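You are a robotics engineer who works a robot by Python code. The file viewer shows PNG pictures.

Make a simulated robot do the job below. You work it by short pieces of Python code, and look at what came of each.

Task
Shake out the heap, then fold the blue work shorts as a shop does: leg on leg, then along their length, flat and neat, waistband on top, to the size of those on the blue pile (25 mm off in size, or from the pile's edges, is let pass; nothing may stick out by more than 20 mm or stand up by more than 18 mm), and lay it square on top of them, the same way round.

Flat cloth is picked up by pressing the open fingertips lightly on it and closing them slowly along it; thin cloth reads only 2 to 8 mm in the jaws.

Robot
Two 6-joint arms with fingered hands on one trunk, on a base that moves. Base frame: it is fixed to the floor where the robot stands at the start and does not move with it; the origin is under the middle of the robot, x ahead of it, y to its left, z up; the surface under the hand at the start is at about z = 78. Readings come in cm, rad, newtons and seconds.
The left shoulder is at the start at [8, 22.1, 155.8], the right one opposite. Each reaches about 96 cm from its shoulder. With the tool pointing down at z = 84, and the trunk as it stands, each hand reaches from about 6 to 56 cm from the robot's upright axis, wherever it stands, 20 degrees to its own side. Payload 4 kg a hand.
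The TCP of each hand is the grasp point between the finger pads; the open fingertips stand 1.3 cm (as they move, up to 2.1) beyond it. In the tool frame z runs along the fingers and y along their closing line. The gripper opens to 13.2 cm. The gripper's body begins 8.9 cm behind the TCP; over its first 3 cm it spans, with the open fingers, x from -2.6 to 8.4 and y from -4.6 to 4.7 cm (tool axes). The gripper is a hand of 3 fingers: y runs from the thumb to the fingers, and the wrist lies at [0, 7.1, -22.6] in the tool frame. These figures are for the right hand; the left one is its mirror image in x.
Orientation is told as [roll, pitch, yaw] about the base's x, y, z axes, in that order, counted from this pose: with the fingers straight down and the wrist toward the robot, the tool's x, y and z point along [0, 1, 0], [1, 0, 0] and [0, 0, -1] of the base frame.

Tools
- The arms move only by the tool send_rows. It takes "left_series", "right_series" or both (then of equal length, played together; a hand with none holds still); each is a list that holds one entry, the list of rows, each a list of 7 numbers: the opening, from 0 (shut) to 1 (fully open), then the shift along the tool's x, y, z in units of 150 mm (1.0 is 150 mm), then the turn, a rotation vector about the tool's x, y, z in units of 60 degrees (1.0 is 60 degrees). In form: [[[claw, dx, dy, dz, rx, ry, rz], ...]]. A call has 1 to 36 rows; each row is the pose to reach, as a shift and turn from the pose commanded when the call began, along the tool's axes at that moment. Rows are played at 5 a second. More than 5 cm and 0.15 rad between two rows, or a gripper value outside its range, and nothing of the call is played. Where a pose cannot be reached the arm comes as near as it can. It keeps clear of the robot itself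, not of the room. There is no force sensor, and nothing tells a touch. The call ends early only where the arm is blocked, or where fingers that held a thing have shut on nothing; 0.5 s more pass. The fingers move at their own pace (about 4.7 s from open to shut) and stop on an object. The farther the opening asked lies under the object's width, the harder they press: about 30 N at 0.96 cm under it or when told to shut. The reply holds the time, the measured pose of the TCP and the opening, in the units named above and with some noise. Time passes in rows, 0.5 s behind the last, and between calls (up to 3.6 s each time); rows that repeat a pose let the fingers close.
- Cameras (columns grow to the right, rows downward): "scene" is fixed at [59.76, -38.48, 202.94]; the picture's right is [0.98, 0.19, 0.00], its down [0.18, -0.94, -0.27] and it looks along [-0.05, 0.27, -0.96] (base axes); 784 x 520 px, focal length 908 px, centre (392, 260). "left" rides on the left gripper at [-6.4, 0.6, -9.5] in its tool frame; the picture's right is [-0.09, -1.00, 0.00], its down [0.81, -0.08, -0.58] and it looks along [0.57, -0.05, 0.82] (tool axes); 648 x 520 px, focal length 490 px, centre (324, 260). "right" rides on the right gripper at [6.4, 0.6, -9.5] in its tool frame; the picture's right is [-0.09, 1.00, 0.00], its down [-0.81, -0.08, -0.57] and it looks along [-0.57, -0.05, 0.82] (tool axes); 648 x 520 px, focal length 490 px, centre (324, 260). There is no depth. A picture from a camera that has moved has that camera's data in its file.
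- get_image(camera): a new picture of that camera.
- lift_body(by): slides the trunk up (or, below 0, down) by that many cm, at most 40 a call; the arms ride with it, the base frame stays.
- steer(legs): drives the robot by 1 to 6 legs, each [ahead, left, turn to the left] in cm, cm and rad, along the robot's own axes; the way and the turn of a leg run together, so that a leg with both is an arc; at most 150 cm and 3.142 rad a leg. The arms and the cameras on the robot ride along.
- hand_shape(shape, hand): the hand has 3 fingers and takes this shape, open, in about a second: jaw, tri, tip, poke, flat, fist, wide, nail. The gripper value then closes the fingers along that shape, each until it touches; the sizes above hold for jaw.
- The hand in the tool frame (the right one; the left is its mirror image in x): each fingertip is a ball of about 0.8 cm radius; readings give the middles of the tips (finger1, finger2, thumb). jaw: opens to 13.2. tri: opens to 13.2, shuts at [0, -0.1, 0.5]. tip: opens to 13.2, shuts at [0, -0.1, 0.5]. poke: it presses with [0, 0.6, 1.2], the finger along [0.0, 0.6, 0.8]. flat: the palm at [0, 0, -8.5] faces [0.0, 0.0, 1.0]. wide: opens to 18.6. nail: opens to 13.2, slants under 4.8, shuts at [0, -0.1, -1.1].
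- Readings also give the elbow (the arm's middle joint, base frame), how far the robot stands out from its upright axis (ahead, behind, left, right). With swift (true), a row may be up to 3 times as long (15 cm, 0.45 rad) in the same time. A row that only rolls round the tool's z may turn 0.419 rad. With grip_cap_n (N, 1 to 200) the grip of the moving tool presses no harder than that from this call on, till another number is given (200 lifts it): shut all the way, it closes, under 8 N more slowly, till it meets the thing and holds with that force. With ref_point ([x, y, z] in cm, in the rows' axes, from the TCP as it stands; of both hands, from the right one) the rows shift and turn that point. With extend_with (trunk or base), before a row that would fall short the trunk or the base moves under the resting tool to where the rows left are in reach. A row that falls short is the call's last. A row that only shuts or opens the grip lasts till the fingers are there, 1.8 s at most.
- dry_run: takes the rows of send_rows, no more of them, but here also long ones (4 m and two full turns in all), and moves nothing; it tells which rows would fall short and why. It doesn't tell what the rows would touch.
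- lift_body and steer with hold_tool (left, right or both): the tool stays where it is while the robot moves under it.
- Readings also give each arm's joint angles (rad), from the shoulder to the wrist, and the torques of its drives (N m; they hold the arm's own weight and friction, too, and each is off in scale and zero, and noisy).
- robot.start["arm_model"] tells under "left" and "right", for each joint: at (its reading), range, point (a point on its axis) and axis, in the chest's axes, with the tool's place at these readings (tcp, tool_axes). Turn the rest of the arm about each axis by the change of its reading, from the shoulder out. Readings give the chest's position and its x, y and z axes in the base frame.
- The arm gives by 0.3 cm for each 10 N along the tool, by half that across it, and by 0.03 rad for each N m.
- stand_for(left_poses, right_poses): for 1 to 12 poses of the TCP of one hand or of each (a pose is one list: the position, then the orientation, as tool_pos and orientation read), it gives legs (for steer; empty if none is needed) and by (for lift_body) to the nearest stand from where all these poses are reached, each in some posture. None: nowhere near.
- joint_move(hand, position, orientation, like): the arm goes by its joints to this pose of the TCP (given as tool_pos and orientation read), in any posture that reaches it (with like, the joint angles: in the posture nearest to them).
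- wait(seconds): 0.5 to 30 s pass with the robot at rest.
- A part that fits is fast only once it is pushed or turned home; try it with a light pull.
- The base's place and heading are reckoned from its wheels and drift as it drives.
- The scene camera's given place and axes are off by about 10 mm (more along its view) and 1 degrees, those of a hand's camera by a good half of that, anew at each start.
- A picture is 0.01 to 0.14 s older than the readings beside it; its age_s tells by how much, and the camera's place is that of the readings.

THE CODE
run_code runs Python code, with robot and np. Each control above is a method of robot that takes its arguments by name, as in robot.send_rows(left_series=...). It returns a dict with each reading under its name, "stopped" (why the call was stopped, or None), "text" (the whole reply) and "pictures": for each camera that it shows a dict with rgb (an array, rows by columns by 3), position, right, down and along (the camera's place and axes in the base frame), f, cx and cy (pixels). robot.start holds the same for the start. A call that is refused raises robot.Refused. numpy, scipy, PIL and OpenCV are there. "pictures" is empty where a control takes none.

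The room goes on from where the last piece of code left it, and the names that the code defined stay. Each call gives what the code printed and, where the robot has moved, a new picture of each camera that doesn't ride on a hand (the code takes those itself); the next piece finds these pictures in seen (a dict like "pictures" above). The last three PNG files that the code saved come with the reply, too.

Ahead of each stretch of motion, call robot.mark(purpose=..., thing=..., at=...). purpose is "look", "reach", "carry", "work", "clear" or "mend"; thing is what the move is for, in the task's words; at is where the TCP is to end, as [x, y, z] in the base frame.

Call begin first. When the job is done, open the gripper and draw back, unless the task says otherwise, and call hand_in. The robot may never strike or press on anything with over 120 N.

Request:
begin()

```text
The code runs in /workdir/runs/start0.
t: 0.0
left_tool_pos: [60.07, 22.1, 94.2]
left_orientation: [0.0, 0.0, 0.0]
left_gripper_width: 13.18
left_shape: jaw
left_fingertips: [[-1.23, 7.43, 0.54], [1.21, 7.37, 0.45], [-0.03, -7.48, 0.38]]
left_joint angles: [0.0, 0.677, 0.0, 0.648, 0.0, -2.021, 0.0]
left_joint torques: [-0.72, 18.44, -2.32, 8.88, -0.03, -0.54, -0.14]
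left_elbow: [34.5, 22.1, 129.0]
right_tool_pos: [60.02, -22.07, 94.24]
right_orientation: [0.0, 0.002, 0.0]
right_gripper_width: 13.18
right_shape: jaw
right_fingertips: [[1.25, 7.39, 0.53], [-1.21, 7.41, 0.55], [0.02, -7.51, 0.43]]
right_joint angles: [0.0, 0.675, 0.0, 0.651, 0.0, -2.023, 0.0]
right_joint torques: [0.51, 19.81, 0.02, 7.41, -0.11, -0.34, -0.01]
right_elbow: [34.4, -22.1, 129.0]
trunk travel left (down, up): [-81.1, 2.9]
robot x, y, heading: [-0.07, 0.09, -0.001]
stands out: [73.0, 29.0, 29.0, 29.0]
chest position: [0.56, -0.0, 155.82]
chest axes: [[1.0, 0.0, -0.0036], [0.0, 1.0, 0.0], [0.0036, 0.0, 1.0]]
at 0 s; pictures: scene
```

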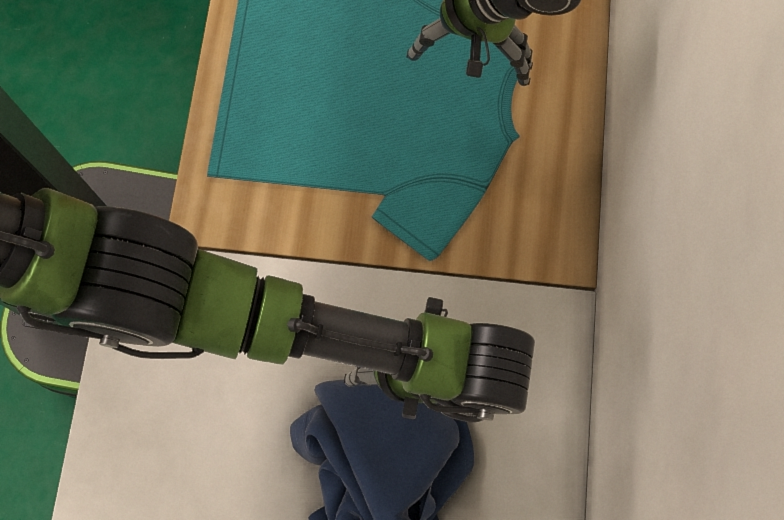

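```python
from PIL import Image
import json
print({k:v for k,v in robot.start.items() if k not in ('pictures','text')})
def save(p,name):
    Image.fromarray(p['rgb']).save(name)
ims={}
for c in ['left','right','scene']:
    r=robot.get_image(camera=c)
    p=r['pictures'][c]; ims[c]=p
    print(c,{k:v for k,v in p.items() if k!='rgb'})
    save(p,f'{c}.png')
```

```text
{'stopped': None, 't': 0.0, 'left_tool_pos': [60.07, 22.1, 94.2], 'left_orientation': [0.0, 0.0, 0.0], 'left_gripper_width': 13.18, 'left_shape': 'jaw', 'left_fingertips': [[-1.23, 7.43, 0.54], [1.21, 7.37, 0.45], [-0.03, -7.48, 0.38]], 'left_joint angles': [0.0, 0.677, 0.0, 0.648, 0.0, -2.021, 0.0], 'left_joint torques': [-0.72, 18.44, -2.32, 8.88, -0.03, -0.54, -0.14], 'left_elbow': [34.5, 22.1, 129.0], 'right_tool_pos': [60.02, -22.07, 94.24], 'right_orientation': [0.0, 0.002, 0.0], 'right_gripper_width': 13.18, 'right_shape': 'jaw', 'right_fingertips': [[1.25, 7.39, 0.53], [-1.21, 7.41, 0.55], [0.02, -7.51, 0.43]], 'right_joint angles': [0.0, 0.675, 0.0, 0.651, 0.0, -2.023, 0.0], 'right_joint torques': [0.51, 19.81, 0.02, 7.41, -0.11, -0.34, -0.01], 'right_elbow': [34.4, -22.1, 129.0], 'trunk travel left (down, up)': [-81.1, 2.9], 'robot x, y, heading': [-0.07, 0.09, -0.001], 'stands out': [73.0, 29.0, 29.0, 29.0], 'chest position': [0.56, -0.0, 155.82], 'chest axes': [[1.0, 0.0, -0.0036], [0.0, 1.0, 0.0], [0.0036, 0.0, 1.0]], 'arm_model': {'left': {'at': [0.00017, 0.67789, 0.0, 0.64717, -0.00052, -2.02022, 0.00035], 'range': [[-1.8675, 1.8675], [-1.15192, 2.16421], [0.0, 0.0], [0.03491, 2.56563], [-2.86234, 2.86234], [-2.00713, 2.00713], [-3.00197, 3.00197]], 'point': [[7.41, 22.09, 10.4], [7.44, 22.09, 0.04], [14.53, 22.09, -8.7], [34.01, 22.09, -26.69], [43.72, 22.09, -33.0], [66.3, 22.09, -38.58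], [61.84, 22.09, -43.97]], 'axis': [[-0.0036, 0.0, 1.0], [0.0001, -1.0, 0.0], [0.0, 0.0, 0.0], [0.0001, -1.0, 0.0], [-0.9708, -0.0001, 0.2398], [0.0, -1.0, -0.0004], [0.6378, -0.0003, 0.7702]], 'slides': [False, False, False, False, False, False, False], 'tcp': [59.38, 22.1, -61.19], 'tool_axes': [[-0.0002, 1.0, 0.0006], [1.0, 0.0002, 0.0065], [0.0065, 0.0006, -1.0]]}, 'right': {'at': [-0.00035, 0.67614, 0.0, 0.65136, -0.00017, -2.02353, -0.00052], 'range': [[-1.8675, 1.8675], [-1.15192, 2.16421], [0.0, 0.0], [0.03491, 2.56563], [-2.86234, 2.86234], [-2.00713, 2.00713], [-3.00197, 3.00197]], 'point': [[7.41, -22.08, 10.4], [7.44, -22.08, 0.04], [14.51, -22.08, -8.71], [33.96, -22.07, -26.74], [43.7, -22.07, -33.02], [66.29, -22.06, -38.54], [61.82, -22.06, -43.93]], 'axis': [[0.0036, 0.0, -1.0], [0.0004, -1.0, 0.0], [0.0, 0.0, 0.0], [0.0004, -1.0, 0.0], [0.9714, 0.0003, -0.2374], [0.0004, -1.0, 0.0002], [-0.6384, -0.0004, -0.7697]], 'slides': [False, False, False, False, False, False, False], 'tcp': [59.34, -22.06, -61.14], 'tool_axes': [[-0.0008, 1.0, 0.0001], [1.0, 0.0008, 0.0057], [0.0057, 0.0001, -1.0]]}}}
left {'position': array([ 60.75,  15.79, 103.68]), 'right': array([-0.9957, -0.0926,  0.0016]), 'down': array([-0.0749,  0.8144,  0.5754]), 'along': array([-0.0546,  0.5728, -0.8178]), 'f': 490.4, 'cx': 324.0, 'cy': 260.0, 'age_s': 0.02}
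right {'position': array([ 60.63, -15.81, 103.81]), 'right': array([ 0.9958, -0.0922, -0.0025]), 'down': array([-0.074 , -0.8145,  0.5755]), 'along': array([-0.0551, -0.5728, -0.8178]), 'f': 490.4, 'cx': 324.0, 'cy': 260.0, 'age_s': 0.036}
scene {'position': array([ 59.76, -38.48, 202.94]), 'right': array([0.9823, 0.1873, 0.    ]), 'down': array([ 0.1801, -0.9448, -0.2736]), 'along': array([-0.0512,  0.2687, -0.9618]), 'f': 907.6, 'cx': 392.0, 'cy': 260.0, 'age_s': 0.046}
at 0 s; pictures: left.png, right.png, scene.png
```

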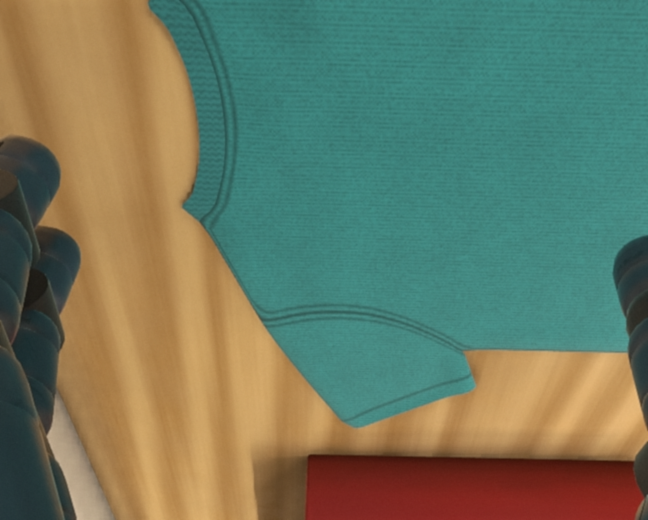

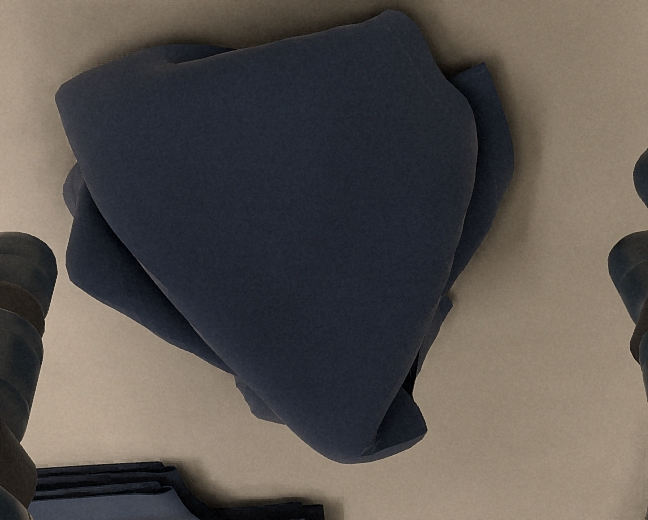

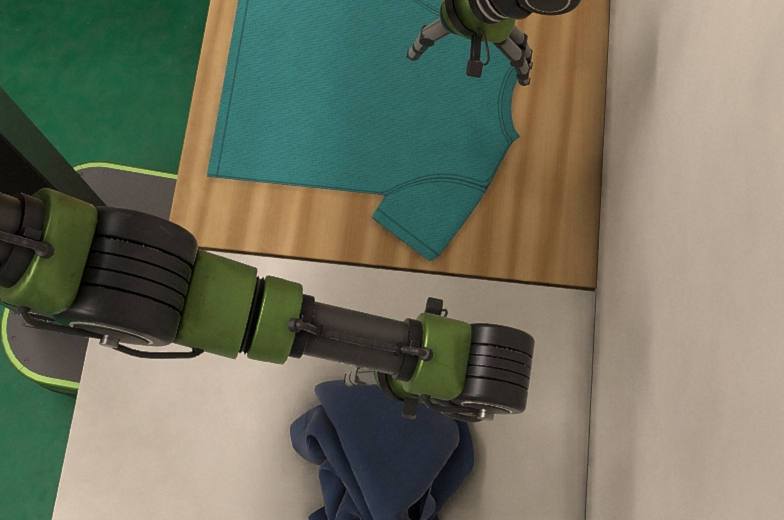

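```python
def ray(p,u,v):
    d=np.array(p['along'])+np.array(p['right'])*(u-p['cx'])/p['f']+np.array(p['down'])*(v-p['cy'])/p['f']
    return np.array(p['position'],float),d
def onz(p,u,v,z=78.):
    o,d=ray(p,u,v); t=(z-o[2])/d[2]; return o+t*d
def proj(p,X):
    X=np.array(X,float)-np.array(p['position']); 
    a=X@np.array(p['along'])
    return np.stack([p['cx']+p['f']*(X@np.array(p['right']))/a, p['cy']+p['f']*(X@np.array(p['down']))/a],-1)
np.set_printoptions(precision=2,suppress=True,linewidth=160)
s=ims['scene']
for n,(u,v) in dict(tl=(197,247),tr=(596,290),bl=(52,519),br=(585,519),wt=(210,0),wtr=(609,0),heapA=(318,383),heapB=(473,445),heapC=(292,430),heapD=(320,519),shirt=(208,176),sl=(433,260),c=(392,260)).items():
    print(n,onz(s,u,v))
r=ims['right']
for n,(u,v) in dict(a=(57,92),b=(400,10),c=(513,160),d=(350,462),e=(70,280),p1=(36,468),p2=(175,463),p3=(323,505)).items():
    print(n,onz(r,u,v),onz(r,u,v,82))
l=ims['left']
for n,(u,v) in dict(a=(308,455),b=(632,462),w=(57,395),w2=(113,519)).items():
    print(n,onz(l,u,v))
```

```text
tl [25.22 -6.92 78.  ]
tr [82.35 -2.5  78.  ]
bl [ 15.57 -47.02  78.  ]
br [ 84.88 -33.8   78.  ]
wt [17.36 32.49 78.  ]
wtr [78.44 44.13 78.  ]
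heapA [ 46.39 -22.8   78.  ]
heapB [ 68.74 -27.08  78.  ]
heapC [ 44.26 -29.71  78.  ]
heapD [ 50.42 -40.38  78.  ]
shirt [24.14  3.97 78.  ]
sl [58.87 -2.48 78.  ]
c [53.11 -3.58 78.  ]
a [ 46.07 -22.01  78.  ] [ 48.32 -21.05  82.  ]
b [ 63.81 -19.8   78.  ] [ 63.32 -19.18  82.  ]
c [ 70.11 -28.    78.  ] [ 68.64 -26.11  82.  ]
d [ 59.17 -56.39  78.  ] [ 59.4 -50.1  82. ]
e [ 41.95 -33.98  78.  ] [ 44.85 -31.16  82.  ]
p1 [ 30.35 -54.78  78.  ] [ 35.04 -48.74  82.  ]
p2 [ 43.32 -55.14  78.  ] [ 46.   -49.04  82.  ]
p3 [ 56.05 -63.49  78.  ] [ 56.76 -56.1   82.  ]
a [58.49 55.01 78.  ]
b [29.27 53.44 78.  ]
w [78.91 48.75 78.  ]
w2 [77.43 67.83 78.  ]
at 0 s; pictures: none, as the robot has not moved
```

```python
import cv2
from scipy.spatial.transform import Rotation as Rot
from scipy.optimize import least_squares
R0=np.array([[0,1,0],[1,0,0],[0,0,-1.]]).T
def ori2R(o): return Rot.from_euler('xyz',o).as_matrix()@R0
def R2ori(R): return Rot.from_matrix(R@R0.T).as_euler('xyz')
AM=robot.start['arm_model']
def fk_chest(h,q):
    m=AM[h]; R=np.eye(3); t=np.zeros(3); pts=[]
    for i in range(7):
        ax=np.array(m['axis'][i]); p=np.array(m['point'][i])
        pts.append(R@p+t)
        if np.linalg.norm(ax)<.5: continue
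        Ri=Rot.from_rotvec(ax/np.linalg.norm(ax)*(q[i]-m['at'][i])).as_matrix()
        t=t+R@(p-Ri@p); R=R@Ri
    return R@np.array(m['tcp'])+t, R@np.array(m['tool_axes']).T, np.array(pts)
def chest(st): return np.array(st['chest position']),np.array(st['chest axes']).T
st=robot.start
for h in ['left','right']:
    c,C=chest(st); p,R,pts=fk_chest(h,st[h+'_joint angles']); print(c+C@p,R2ori(C@R))
def crop(p,box,scale=3,name='crop.png',gamma=1.0):
    a=p['rgb'][box[1]:box[3],box[0]:box[2]].astype(float)/255
    a=(np.clip(a,0,1)**gamma*255).astype(np.uint8)
    a=cv2.resize(a,None,fx=scale,fy=scale,interpolation=cv2.INTER_CUBIC); Image.fromarray(a).save(name)
crop(ims['scene'],(250,340,520,520),4,'c1.png',0.55)
crop(ims['right'],(0,0,648,520),1.6,'c2.png',0.5)
for uv in [(88,340),(170,220),(52,519),(80,385)]: print(onz(s,*uv))
```

```text
[59.68 22.08 94.4 ] [-0. -0. -0.]
[ 59.61 -22.08  94.39] [-0. -0.  0.]
[ 13.59 -22.93  78.  ]
[20.37 -3.68 78.  ]
[ 15.57 -47.02  78.  ]
[ 14.25 -29.21  78.  ]
at 0 s; pictures: c1.png, c2.png
```

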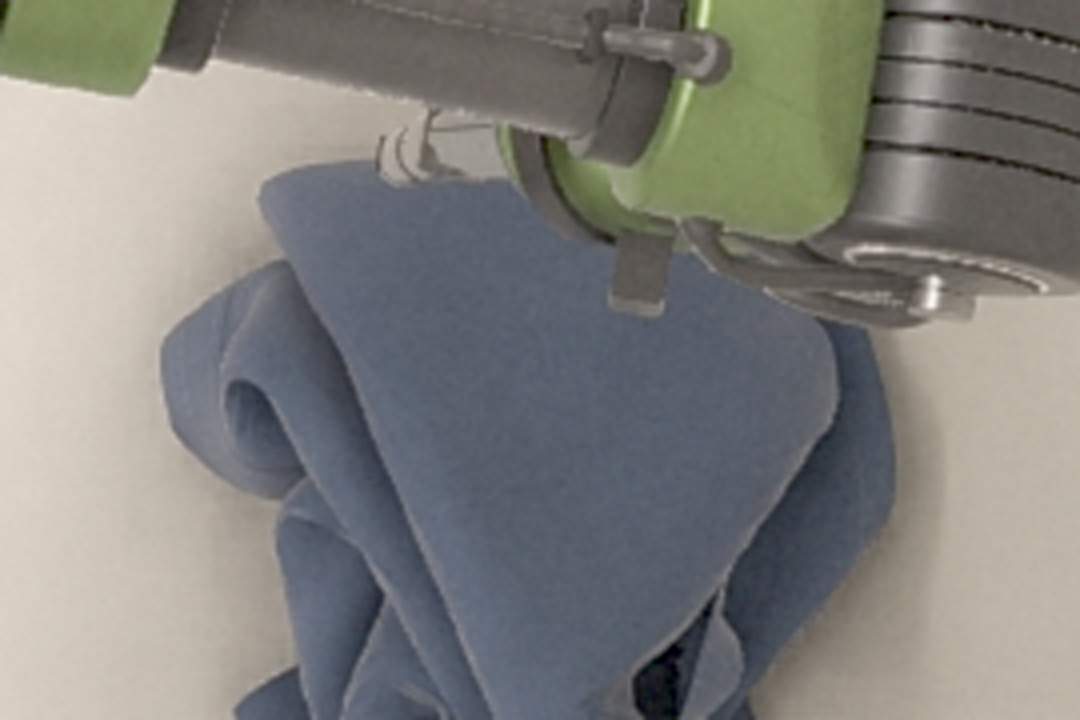

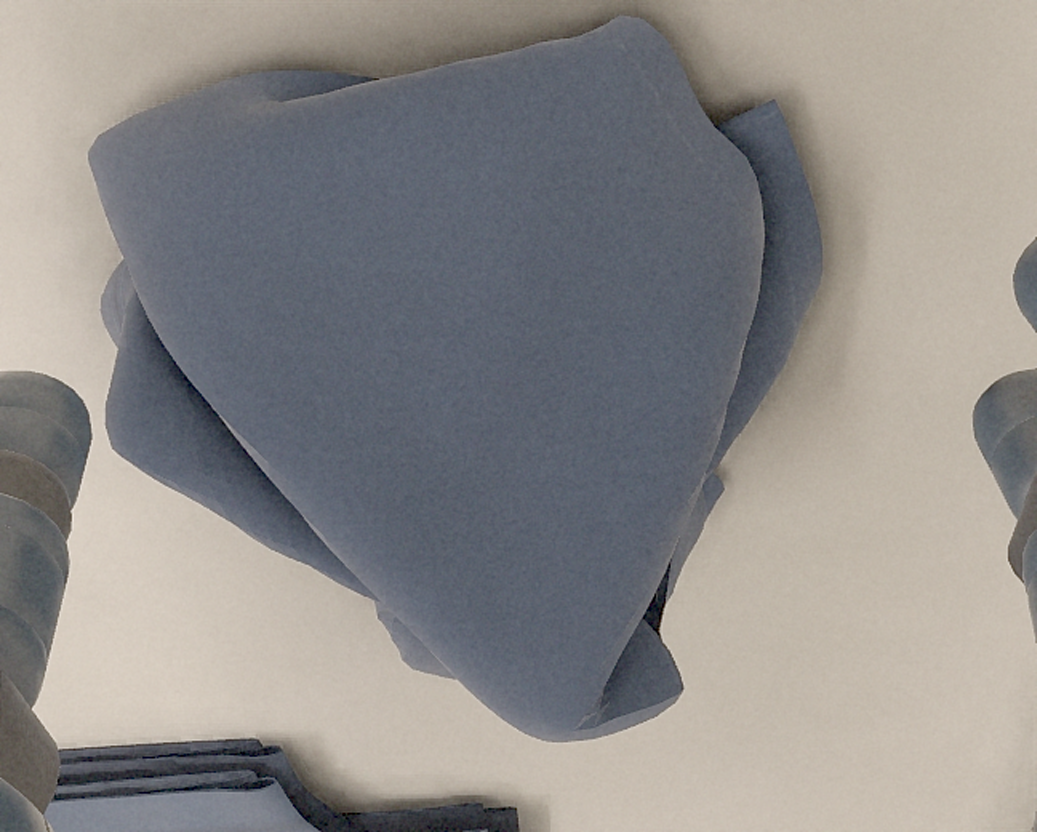

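```python
from scipy.spatial.transform import Slerp
IDX=[0,1,3,4,5,6]
def ik(h,pos,R,q0,cC=None,n=1):
    c,C=cC if cC is not None else chest(S['st'])
    pl=C.T@(np.array(pos,float)-c); Rl=C.T@R
    rg=np.array(AM[h]['range'])[IDX]
    def f(x):
        q=np.zeros(7); q[IDX]=x; p,Rr,_=fk_chest(h,q)
        return np.r_[p-pl, 20*Rot.from_matrix(Rr@Rl.T).as_rotvec()]
    x0=np.clip(np.array(q0)[IDX],rg[:,0]+1e-3,rg[:,1]-1e-3)
    r=least_squares(f,x0,bounds=(rg[:,0],rg[:,1]),xtol=1e-5,ftol=1e-6,max_nfev=60)
    q=np.zeros(7); q[IDX]=r.x
    return q,np.linalg.norm(r.fun)
S={'st':robot.start,'cmd':{},'open':{'left':1.,'right':1.}}
def sync(st=None,hands=('left','right')):
    if st is not None: S['st']=st
    st=S['st']
    for h in hands: S['cmd'][h]=(np.array(st[h+'_tool_pos'],float),ori2R(st[h+'_orientation']))
sync()
def tri(obs):
    A=np.zeros((3,3));b=np.zeros(3)
    for p,u,v in obs:
        o,d=ray(p,u,v); d=d/np.linalg.norm(d); M=np.eye(3)-np.outer(d,d); A+=M; b+=M@o
    X=np.linalg.solve(A,b)
    return X,[np.round(proj(p,X)-[u,v],1) for p,u,v in obs]
s=ims['scene'];r=ims['right']
print(tri([(s,315,388),(r,56,94)]))
print(tri([(s,473,447),(r,513,160)]))
print(tri([(s,457,428),(r,473,110)]))
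print(tri([(s,291,430),(r,64,190)]))
q0=S['st']['right_joint angles']
for pos,o in [([55,-30,115],[0,-.5,0]),([55,-30,118],[0,-.6,0]),([50,-35,118],[0,-.4,.5]),([45,-45,118],[0,0,1.3]),([45,-45,120],[0,-.3,.8]),([45,-45,120],[-.2,-.2,1.2]),([45,-45,120],[0,-.6,0]),([45,-40,115],[0,-.6,0]),([40,-45,120],[0,0,1.57])]:
    q,e=ik('right',pos,ori2R(o),q0); print(pos,o,q,round(e,2))
for uv in [(80,165),(178,175),(3,330),(75,392)]: print(onz(s,*uv,z=25))
```

```text
(array([ 45.59, -22.9 ,  76.58]), [array([-1.9, -3.8]), array([10.6,  7.4])])
(array([ 69.04, -27.31,  79.85]), [array([ 3.1, -0.9]), array([-8. ,  3.8])])
(array([ 66.84, -25.  ,  78.59]), [array([ 5. , -1.3]), array([-12.9,   6.3])])
(array([ 43.29, -29.05,  75.66]), [array([-3. , -4.4]), array([11.8,  5.8])])
[55, -30, 115] [0, -0.5, 0] [ 0.19  0.05  0.    2.06 -0.03 -2.01 -0.21] 6.65
[55, -30, 118] [0, -0.6, 0] [ 0.2   0.04  0.    2.15 -0.01 -2.01 -0.21] 6.17
[50, -35, 118] [0, -0.4, 0.5] [ 0.37  0.03  0.    2.18 -0.23 -2.01 -1.03] 8.41
[45, -45, 118] [0, 0, 1.3] [ 0.39  0.26  0.    2.02 -0.79 -2.01 -2.15] 0.58
[45, -45, 120] [0, -0.3, 0.8] [ 0.57  0.16  0.    2.14 -0.46 -2.01 -1.69] 7.13
[45, -45, 120] [-0.2, -0.2, 1.2] [ 0.51  0.2   0.    2.18 -0.53 -2.01 -1.96] 1.42
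[45, -45, 120] [0, -0.6, 0] [ 0.68 -0.04  0.    2.29 -0.02 -2.01 -0.69] 7.04
[45, -40, 115] [0, -0.6, 0] [ 0.55 -0.12  0.    2.26 -0.03 -2.01 -0.57] 4.94
[40, -45, 120] [0, 0, 1.57] [ 0.45  1.22  0.    0.03 -0.69 -1.8  -2.03] 22.16
[-17.99  19.34  25.  ]
[ 2.8  21.02 25.  ]
[-23.21 -17.56  25.  ]
[ -5.64 -26.78  25.  ]
at 0 s; pictures: none, as the robot has not moved
```

```python
def Rx(a): return Rot.from_rotvec([a,0,0]).as_matrix()
def Ry(a): return Rot.from_rotvec([0,a,0]).as_matrix()
def Rz(a): return Rot.from_rotvec([0,0,a]).as_matrix()
D=np.deg2rad
def interp(p0,R0_,p1,R1,n):
    sl=Slerp([0,1],Rot.from_matrix([R0_,R1]))
    return [(p0+(np.array(p1)-p0)*t,sl(t).as_matrix()) for t in np.linspace(0,1,n+1)[1:]]
def check(h,poses,q0=None,cC=None,verbose=False):
    q=np.array(S['st'][h+'_joint angles']) if q0 is None else np.array(q0); worst=0; jump=0
    for P in poses:
        q2,e=ik(h,P[0],P[1],q,cC); jump=max(jump,np.abs(q2-q).max()); q=q2; worst=max(worst,e)
        if verbose: print(np.array(P[0]),q,round(e,2))
    return q,round(worst,2),round(jump,2)
p0,Rr0=S['cmd']['right']
for pos,R in [([50,-55,117],Ry(D(-35))@Rz(D(-90))@R0),([50,-55,120],Ry(D(-35))@Rz(D(-85))@R0),([48,-50,120],Ry(D(-40))@Rz(D(-60))@R0),([48,-50,120],Ry(D(-45))@Rz(D(-45))@R0),([48,-50,120],Ry(D(-50))@Rz(D(-70))@R0)]:
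    print(pos,check('right',interp(p0,Rr0,pos,R,12)))
```

```text
[50, -55, 117] (array([ 0.95,  1.18,  0.  ,  0.03,  0.84, -2.01,  0.31]), np.float64(12.1), np.float64(0.24))
[50, -55, 120] (array([ 0.93,  1.23,  0.  ,  0.03,  0.79, -2.01,  0.3 ]), np.float64(13.02), np.float64(0.3))
[48, -50, 120] (array([ 0.89,  1.19,  0.  ,  0.03,  0.58, -2.01, -0.24]), np.float64(17.09), np.float64(0.34))
[48, -50, 120] (array([ 0.86,  0.09,  0.  ,  2.07,  0.66, -2.01,  0.13]), np.float64(5.99), np.float64(0.46))
[48, -50, 120] (array([ 0.94,  0.13,  0.  ,  2.01,  1.01, -2.01,  0.56]), np.float64(5.27), np.float64(0.46))
at 0 s; pictures: none, as the robot has not moved
```

```python
def dense(start,wps,vmax=4.0,wmax=0.13,ease=True,nmin=1,smooth=0.0):
    """start=(p,R,open); wps list of (p,R,open). Returns rows of poses, flowing through the waypoints"""
    P=[np.array(start[0],float)]+[np.array(w[0],float) for w in wps]
    Rs=[start[1]]+[w[1] for w in wps]; O=[start[2]]+[w[2] for w in wps]
    L=[max(np.linalg.norm(P[i+1]-P[i])/vmax,Rot.from_matrix(Rs[i+1]@Rs[i].T).magnitude()/wmax,1e-3) for i in range(len(wps))]
    return P,Rs,O,np.r_[0,np.cumsum(L)]
def prof(n,ease=True):
    if not ease or n<4: return np.linspace(0,1,n+1)[1:]
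    w=np.ones(n); w[0]=w[-1]=.4; w[1]=w[-2]=.8
    return np.cumsum(w)/w.sum()
def traj(h,wps,n=None,vmax=4.0,wmax=0.13,ease=True,T=None):
    p,R=S['cmd'][h]
    P,Rs,O,L=dense((p,R,S['open'][h]),wps,vmax,wmax)
    if T is not None: L=np.r_[0,np.cumsum(T)]
    if n is None:
        n=int(np.ceil(L[-1]+(1.6 if ease and L[-1]>2.4 else 0)))
    n=max(n,1)
    sl=Slerp(L,Rot.from_matrix(np.array(Rs))); out=[]
    for t in prof(n,ease)*L[-1]:
        t=min(t,L[-1])
        out.append((np.array([np.interp(t,L,np.array(P)[:,k]) for k in range(3)]),sl(t).as_matrix(),float(np.interp(t,L,O))))
    return out
def torows(h,poses):
    p0,R0_=S['cmd'][h]; rows=[]
    for p,R,o in poses:
        d=R0_.T@(p-p0)/15.; rv=Rot.from_matrix(R0_.T@R).as_rotvec()/(np.pi/3)
        rows.append([float(np.clip(o,0,1))]+[float(x) for x in d]+[float(x) for x in rv])
    return rows
def brief(st):
    print('t',st['t'],'stopped',st['stopped'],'base',st['robot x, y, heading'],'chest z',st['chest position'][2])
    for h in ('left','right'): print(' ',h,st[h+'_tool_pos'],st[h+'_orientation'],'w',st[h+'_gripper_width'],'q',np.round(st[h+'_joint angles'],2))
def play(left=None,right=None,quiet=False,**kw):
    tr={h:list(t) for h,t in (('left',left),('right',right)) if t is not None}
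    n=max(len(t) for t in tr.values())
    for h in tr: tr[h]+= [tr[h][-1]]*(n-len(tr[h]))
    for a in range(0,n,36):
        args={h+'_series':[torows(h,tr[h][a:a+36])] for h in tr}
        st=robot.send_rows(**args,**kw); S['st']=st
        for h in tr:
            p,R,o=tr[h][a:a+36][-1]; S['cmd'][h]=(p.copy(),R.copy()); S['open'][h]=o
        if st['stopped']:
            print('STOPPED',st['text']); sync(st,list(tr)); break
    if not quiet: brief(st)
    for h in tr:
        e=np.linalg.norm(S['cmd'][h][0]-np.array(st[h+'_tool_pos']))
        if e>0.5: print('  off',h,round(e,2),np.array(st[h+'_tool_pos'])-S['cmd'][h][0])
    return st
def dry(left=None,right=None,**kw):
    tr={h:list(t) for h,t in (('left',left),('right',right)) if t is not None}
    n=max(len(t) for t in tr.values())
    for h in tr: tr[h]+= [tr[h][-1]]*(n-len(tr[h]))
    if n>36:
        ix=np.round(np.linspace(0,n-1,36)).astype(int)
        for h in tr: tr[h]=[tr[h][i] for i in ix]
    r=robot.dry_run(**{h+'_series':[torows(h,tr[h])] for h in tr},**kw); print(r['text'])
PICS={}
def shot(c,name=None,gamma=0.6,scale=1.5):
    p=robot.get_image(camera=c)['pictures'][c]
    if name:
        PICS[name]=p; crop(p,(0,0,p['rgb'].shape[1],p['rgb'].shape[0]),scale,name+'.png',gamma)
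    return p
Rv=Ry(D(-38))@Rz(D(-86))@R0
t=traj('right',[([52,-29,119],Rv,1)])
print(len(t),check('right',t,verbose=True)); dry(right=t)
```

```text
[ 59.78 -22.28  94.98] [ 0.01  0.7   0.    0.61  0.03 -2.01  0.03] 0.57
[ 59.3  -22.69  96.46] [ 0.04  0.71  0.    0.61  0.1  -2.01  0.08] 2.06
[ 58.7  -23.21  98.31] [ 0.08  0.69  0.    0.66  0.19 -2.01  0.15] 3.9
[ 58.1  -23.72 100.15] [ 0.11  0.37  0.    1.26  0.3  -2.01  0.3 ] 4.71
[ 57.51 -24.24 102.  ] [ 0.14  0.29  0.    1.44  0.39 -2.01  0.41] 4.84
[ 56.91 -24.76 103.85] [ 0.17  0.23  0.    1.57  0.48 -2.01  0.52] 4.65
[ 56.31 -25.28 105.7 ] [ 0.21  0.19  0.    1.67  0.56 -2.01  0.62] 4.23
[ 55.71 -25.79 107.54] [ 0.24  0.16  0.    1.77  0.64 -2.01  0.72] 3.63
[ 55.11 -26.31 109.39] [ 0.28  0.13  0.    1.85  0.71 -2.01  0.82] 2.9
[ 54.51 -26.83 111.24] [ 0.31  0.11  0.    1.92  0.77 -2.01  0.92] 2.06
[ 53.92 -27.35 113.09] [ 0.35  0.1   0.    1.99  0.83 -2.01  1.02] 1.13
[ 53.32 -27.86 114.93] [ 0.38  0.09  0.    2.06  0.88 -2.01  1.11] 0.12
[ 52.72 -28.38 116.78] [ 0.4   0.06  0.    2.14  0.91 -1.95  1.2 ] 0.0
[ 52.24 -28.79 118.26] [ 0.42  0.04  0.    2.2   0.93 -1.9   1.27] 0.0
[ 52. -29. 119.] [ 0.43  0.02  0.    2.23  0.93 -1.87  1.3 ] 0.0
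15 (array([ 0.43,  0.02,  0.  ,  2.23,  0.93, -1.87,  1.3 ]), np.float64(4.84), np.float64(0.61))
right hand would fall short: row 1, 2, 3, 4, 5, 6, 7, 8, 9, 10, 11, 12, 13, 14, 15 (row 1: joint 5 at its end (1 is at the shoulder); short by 0.8 cm and 0.035 rad; another posture of the arm reaches the last pose; with extend_with the robot looks for a place from which the rows are in reach)
right fingertips at the last pose, as now bent (base frame): [[53.4, -36.3, 119.8], [51.5, -36.5, 118.3], [51.6, -21.5, 118.5]]
at 0 s; pictures: scene
```

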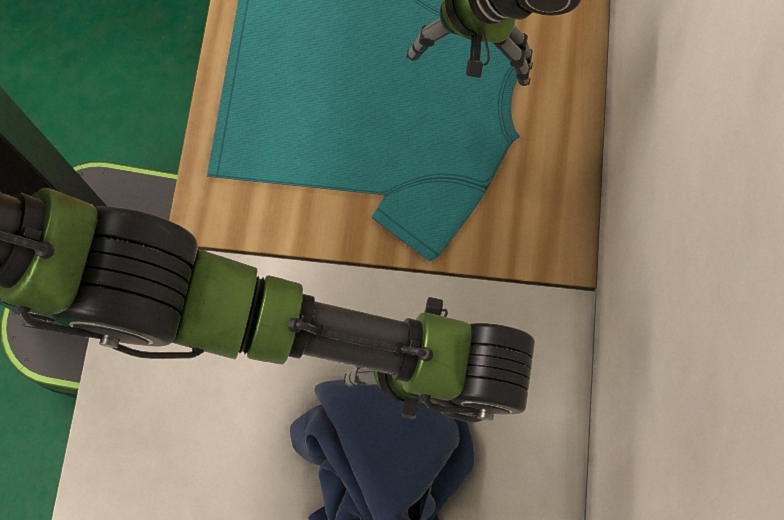

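```python
def fk(h,q,cC=None):
    c,C=cC if cC is not None else chest(S['st'])
    p,R,pts=fk_chest(h,q); return c+C@p,C@R,(C@pts.T).T+c
def jtraj(h,pos,R,o,q1=None,n=None,start=None,q0=None,vmax=4.0,wmax=0.13,ease=True):
    q0=np.array(S['st'][h+'_joint angles']) if q0 is None else np.array(q0)
    p0,R0_,o0=(S['cmd'][h][0],S['cmd'][h][1],S['open'][h]) if start is None else start
    q1,e=ik(h,pos,R,q0 if q1 is None else q1)
    if e>0.3: print('ik error',e,q1)
    a=fk(h,q0); b=fk(h,q1); d0=p0-a[0]; d1=np.array(pos)-b[0]
    r0=Rot.from_matrix(R0_@a[1].T).as_rotvec(); r1=Rot.from_matrix(R@b[1].T).as_rotvec()
    def at(t):
        p,Rr,_=fk(h,q0+(q1-q0)*t)
        return (p+d0*(1-t)+d1*t,Rot.from_rotvec(r0*(1-t)+r1*t).as_matrix()@Rr,o0+(o-o0)*t)
    ts=np.linspace(0,1,41); Q=[at(t) for t in ts]
    L=np.r_[0,np.cumsum([max(np.linalg.norm(Q[i+1][0]-Q[i][0])/vmax,Rot.from_matrix(Q[i+1][1]@Q[i][1].T).magnitude()/wmax,1e-4) for i in range(40)])]
    if n is None: n=int(np.ceil(L[-1]+(1.6 if ease else 0)))
    return [at(np.interp(x*L[-1],L,ts)) for x in prof(n,ease)]
t=jtraj('right',[52,-29,119],Rv,1,q1=[.43,.02,0,2.23,.93,-1.87,1.3])
print(len(t),np.array([x[0] for x in t]))
robot.mark(purpose='look',thing='heap and blue pile',at=[52,-29,119])
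play(right=t)
p=shot('right','r1')
```

```text
15 [[ 60.45 -22.38  94.39]
 [ 61.23 -23.04  94.81]
 [ 62.03 -23.9   95.54]
 [ 62.62 -24.81  96.49]
 [ 62.98 -25.72  97.67]
 [ 63.09 -26.62  99.07]
 [ 62.93 -27.49 100.7 ]
 [ 62.48 -28.29 102.55]
 [ 61.71 -28.99 104.64]
 [ 60.61 -29.54 106.97]
 [ 59.13 -29.89 109.55]
 [ 57.23 -29.97 112.41]
 [ 54.94 -29.72 115.47]
 [ 52.99 -29.29 117.84]
 [ 52.   -29.   119.  ]]
t 4.2 stopped None base [-0.07, 0.09, -0.001] chest z 155.82
  left [60.03, 22.1, 94.2] [0.002, 0.002, 0.0] w 13.18 q [ 0.    0.69  0.    0.63  0.   -2.01  0.  ]
  right [51.8, -28.99, 119.09] [0.66, -0.045, -1.511] w 13.18 q [ 0.44  0.02  0.    2.25  0.93 -1.88  1.3 ]
at 4 s; pictures: scene, r1.png
```

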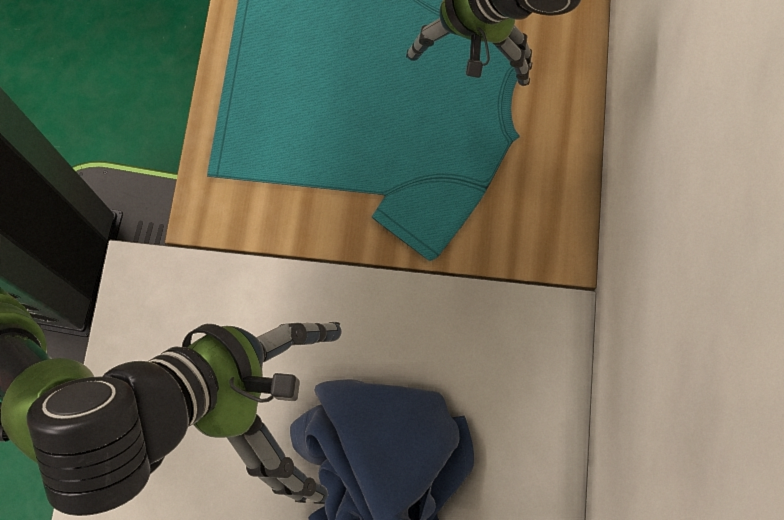

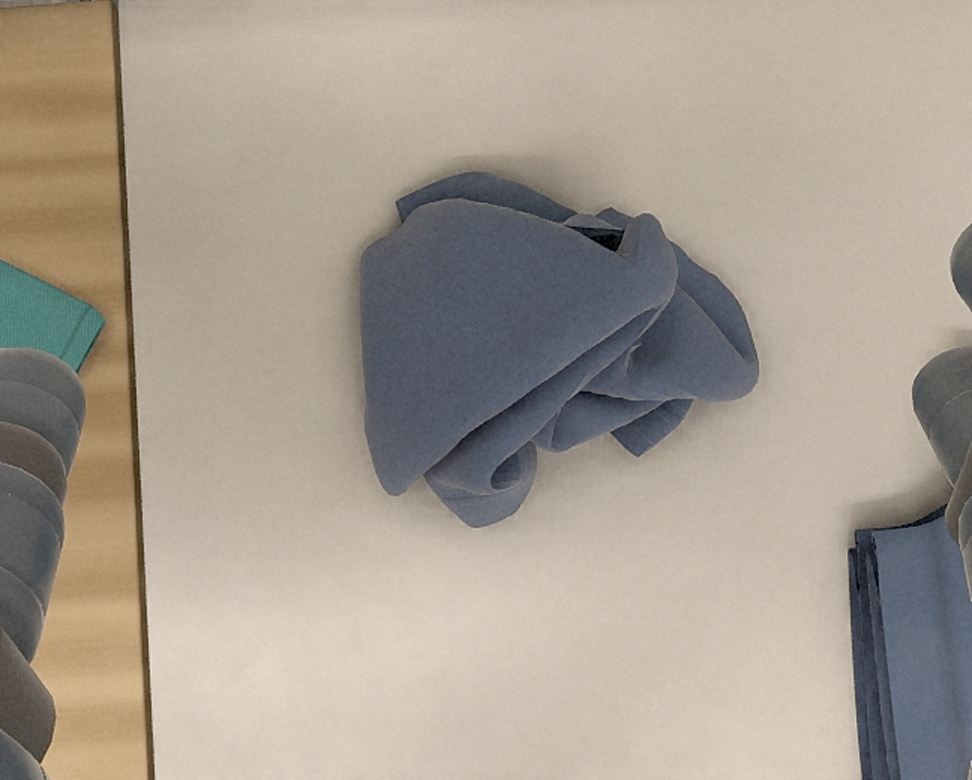

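```python
r1=PICS['r1']; s1=seen['scene']; PICS['s1']=s1
print({k:v for k,v in r1.items() if k!='rgb'})
def enh(p,box,scale=4,name='c1.png',lo=1,hi=99,mask_dark=True):
    a=p['rgb'][box[1]:box[3],box[0]:box[2]].astype(np.float32)
    a=cv2.GaussianBlur(a,(0,0),0.6)
    g=a.mean(2); m=(a[...,2]>a[...,0]) if mask_dark else np.ones_like(g,bool)
    l,h=np.percentile(g[m],[lo,hi]); a=np.clip((a-l*.7)/(h*1.25-l*.7),0,1)*255
    a=cv2.resize(a,None,fx=scale,fy=scale,interpolation=cv2.INTER_CUBIC); Image.fromarray(np.clip(a,0,255).astype(np.uint8)).save(name)
enh(r1,(225,100,520,365),3.6,'c1.png')
enh(s1,(270,360,490,520),4.5,'c2.png')
print('sleeve',tri([(s1,433,260),(r1,104/1.5,321/1.5)]))
print('heapA',tri([(s1,315,388),(r1,393/1.5,494/1.5)]))
print('heapA2',tri([(r,56,94),(r1,393/1.5,494/1.5)]))
print('flap',tri([(r,484,63),(r1,396/1.5,202/1.5)]))
print('flap',tri([(s1,468,416),(r1,396/1.5,202/1.5)]))
print('apex',tri([(r,426,431),(r1,648/1.5,213/1.5)]))
print('pile',tri([(r,162,462),(r1,857/1.5,531/1.5)]))
print('table corner',onz(s1,108,240),onz(s1,596,290), onz(r1,120/1.5,0),onz(r1,153/1.5,519))
```

```text
{'position': array([ 51.02, -29.2 , 130.58]), 'right': array([-0.01, -1.  , -0.01]), 'down': array([-1.  ,  0.01, -0.05]), 'along': array([ 0.05,  0.01, -1.  ]), 'f': 490.4, 'cx': 324.0, 'cy': 260.0, 'age_s': 0.049}
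sleeve (array([58.62, -3.37, 81.77]), [array([-1.7, -1.7]), array([ 2.1, -2.8])])
heapA (array([ 50.94, -28.88, 125.61]), [array([-3.5, -4.9]), array([ 35.4, -38.2])])
heapA2 (array([ 46.23, -22.01,  78.44]), [array([0.1, 0.1]), array([-0.1,  0. ])])
flap (array([ 67.48, -22.42,  78.47]), [array([-7.6, -0.3]), array([ 0. , -3.5])])
flap (array([ 67.47, -22.77,  77.3 ]), [array([ 0.5, -3.7]), array([ 4.7, -0.1])])
apex (array([ 63.63, -38.5 ,  87.72]), [array([-5.4, -1.3]), array([ 0.3, -3.3])])
pile (array([ 42.92, -54.21,  78.6 ]), [array([4.1, 1.4]), array([-1.8,  3.2])])
table corner [12.37 -8.29 78.  ] [82.35 -2.5  78.  ] [82.71 -2.08 78.  ] [26.57 -4.93 78.  ]
at 4 s; pictures: c1.png, c2.png
```

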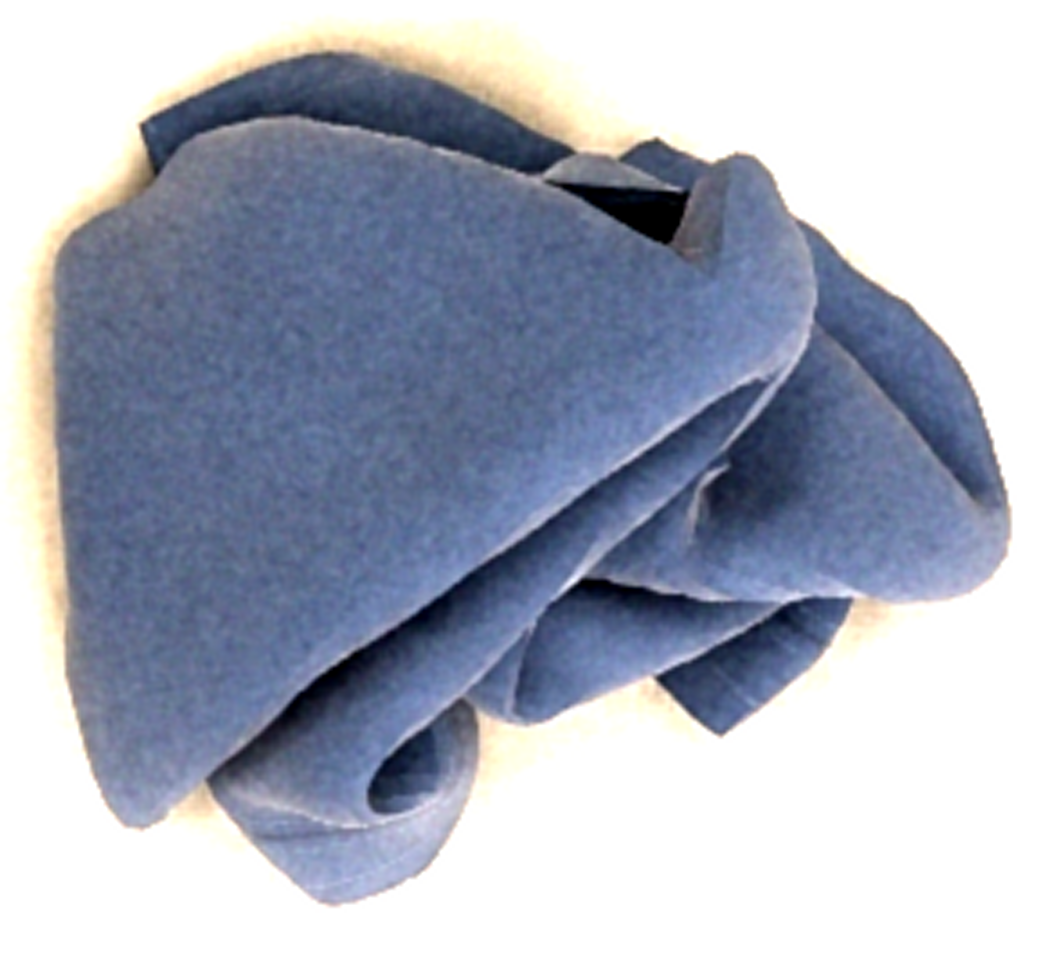

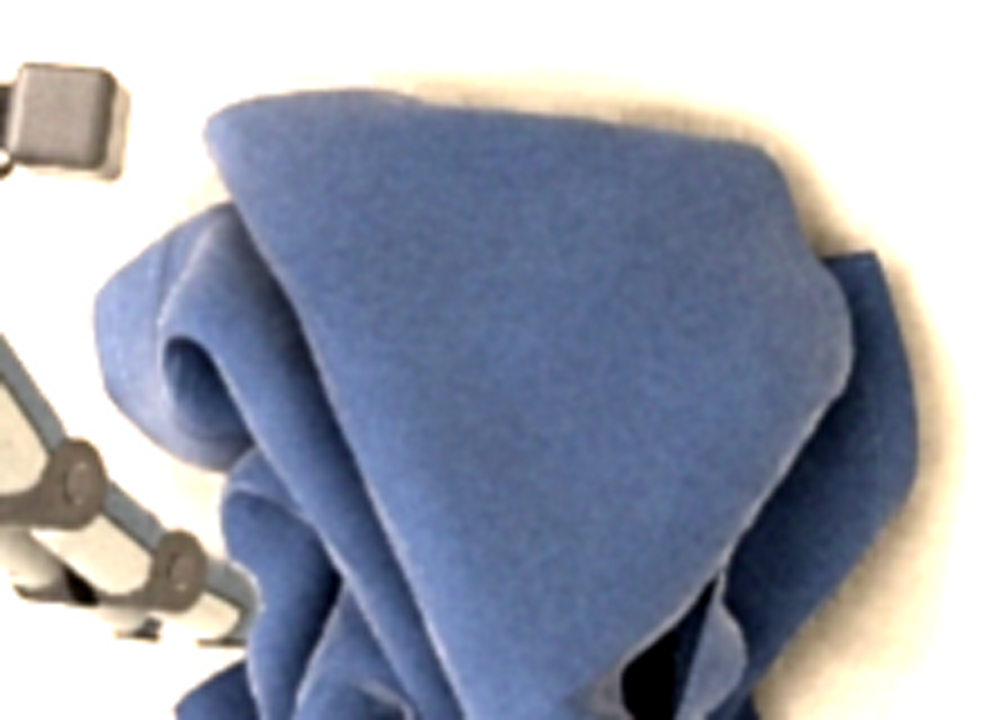

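```python
robot.mark(purpose='reach',thing='heap of blue work shorts',at=[55,-58,119])
st=robot.steer(legs=[[0,-33,0.078]]); sync(st); brief(st)
p=shot('right','r2')
p=shot('left','l2')
```

```text
t 7.1 stopped None base [0.89, -33.44, 0.077] chest z 155.82
  left [59.32, -6.74, 94.24] [0.002, 0.002, 0.077] w 13.18 q [ 0.    0.69  0.    0.63  0.   -2.01  0.  ]
  right [55.02, -58.36, 119.07] [0.66, -0.045, -1.435] w 13.18 q [ 0.44  0.02  0.    2.25  0.93 -1.89  1.3 ]
at 7 s; pictures: scene, r2.png, l2.png
```

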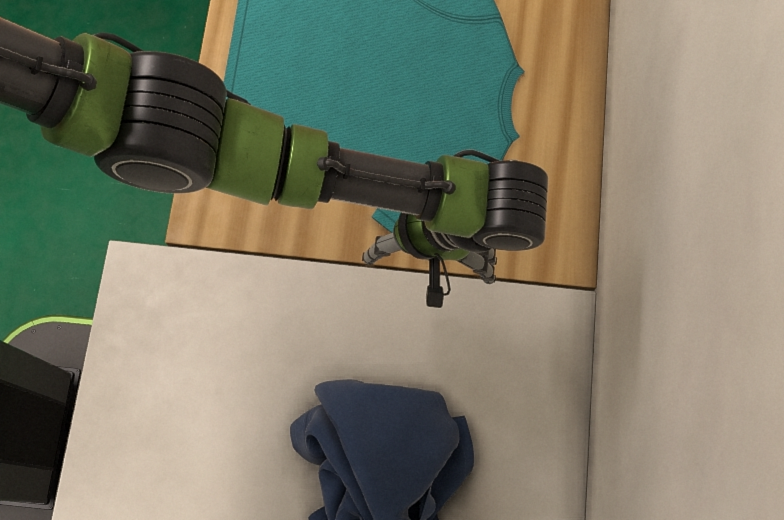

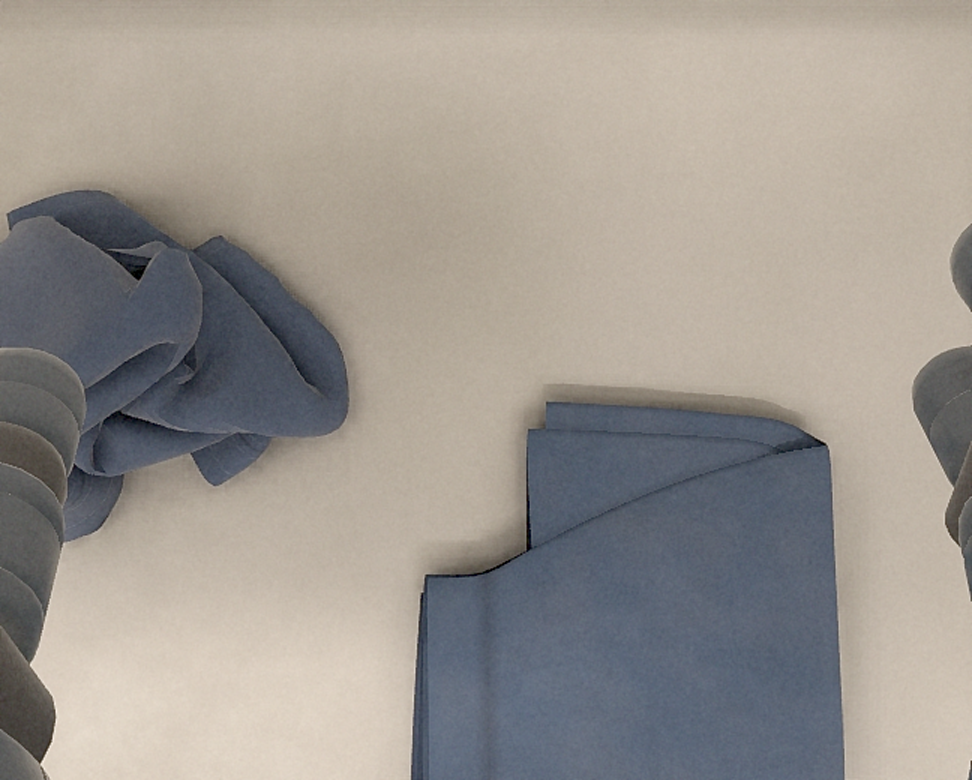

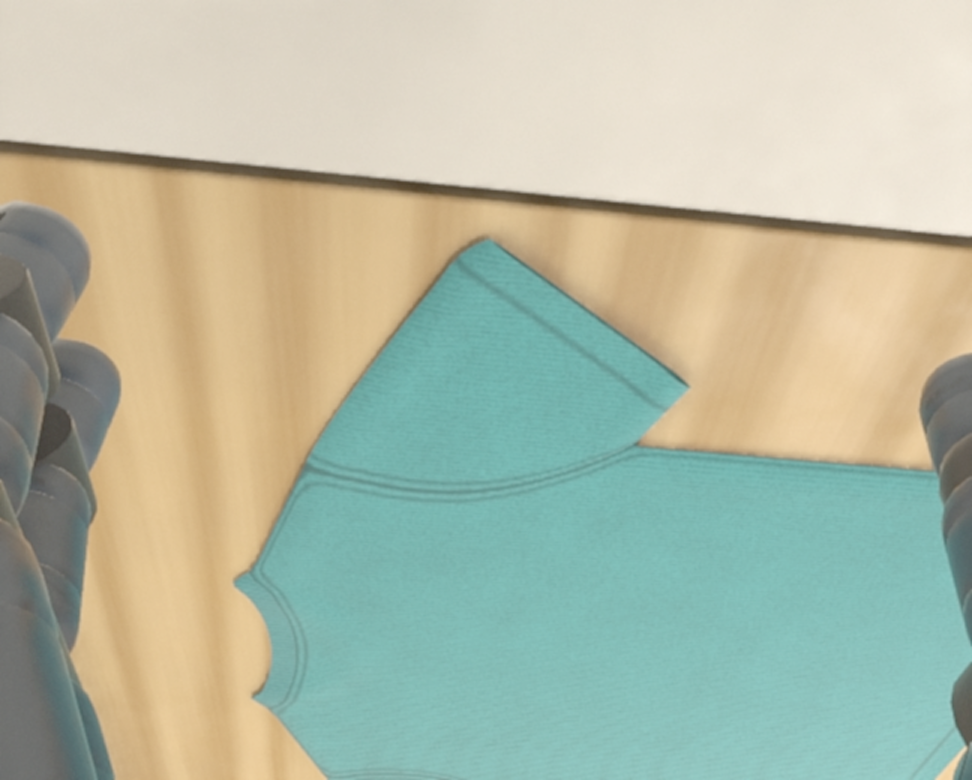

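```python
r2=PICS['r2']; PICS['s2']=seen['scene']
enh(r2,(260,240,580,520),3.2,'c1.png')
enh(r2,(0,110,250,380),4,'c2.png')
print('wb far corner top',tri([(r1,873/1.5,530/1.5),(r2,426/1.5,575/1.5)]))
print('wb far corner top',tri([(r,172,487),(r2,426/1.5,575/1.5)]))
print('heap corner',tri([(r1,640/1.5,457/1.5),(r2,216/1.5,486/1.5)]))
print('heap flap',tri([(r1,396/1.5,202/1.5),(r2,7/1.5,214/1.5)]))
print('heap c3',tri([(r1,611/1.5,208/1.5),(r2,222/1.5,236/1.5)]))
print('heap apex',tri([(r1,648/1.5,213/1.5),(r2,180/1.5,248/1.5)]))
for uv in [(426,575),(528,430),(547,403),(828,446),(843,779),(420,779),(530,549)]:
    print(uv,onz(r2,uv[0]/1.5,uv[1]/1.5,82),onz(r2,uv[0]/1.5,uv[1]/1.5,79))
```

```text
wb far corner top (array([ 43.69, -54.63,  80.33]), [array([-0.3, -1.3]), array([0. , 1.3])])
wb far corner top (array([ 43.87, -54.64,  80.6 ]), [array([0.1, 0. ]), array([-0. ,  0.1])])
heap corner (array([ 48.68, -39.37,  78.9 ]), [array([-0.1, -0.6]), array([-0. ,  0.6])])
heap flap (array([ 67.23, -22.37,  78.25]), [array([-0.1, -0.5]), array([0.1, 0.5])])
heap c3 (array([ 66.67, -37.94,  77.74]), [array([-0. , -0.5]), array([0. , 0.5])])
heap apex (array([ 63.78, -38.77,  86.28]), [array([-0. , -0.4]), array([0. , 0.3])])
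(426, 575) [ 44.17 -54.75  82.  ] [ 43.54 -54.51  79.  ]
(528, 430) [ 54.03 -60.84  82.  ] [ 54.02 -60.97  79.  ]
(547, 403) [ 55.89 -61.98  82.  ] [ 55.99 -62.19  79.  ]
(828, 446) [ 54.22 -80.5   82.  ] [ 54.21 -81.85  79.  ]
(843, 779) [ 32.99 -82.32  82.  ] [ 31.67 -83.79  79.  ]
(420, 779) [ 31.14 -55.23  82.  ] [ 29.71 -55.02  79.  ]
(530, 549) [ 46.29 -61.43  82.  ] [ 45.79 -61.6   79.  ]
at 7 s; pictures: c1.png, c2.png
```

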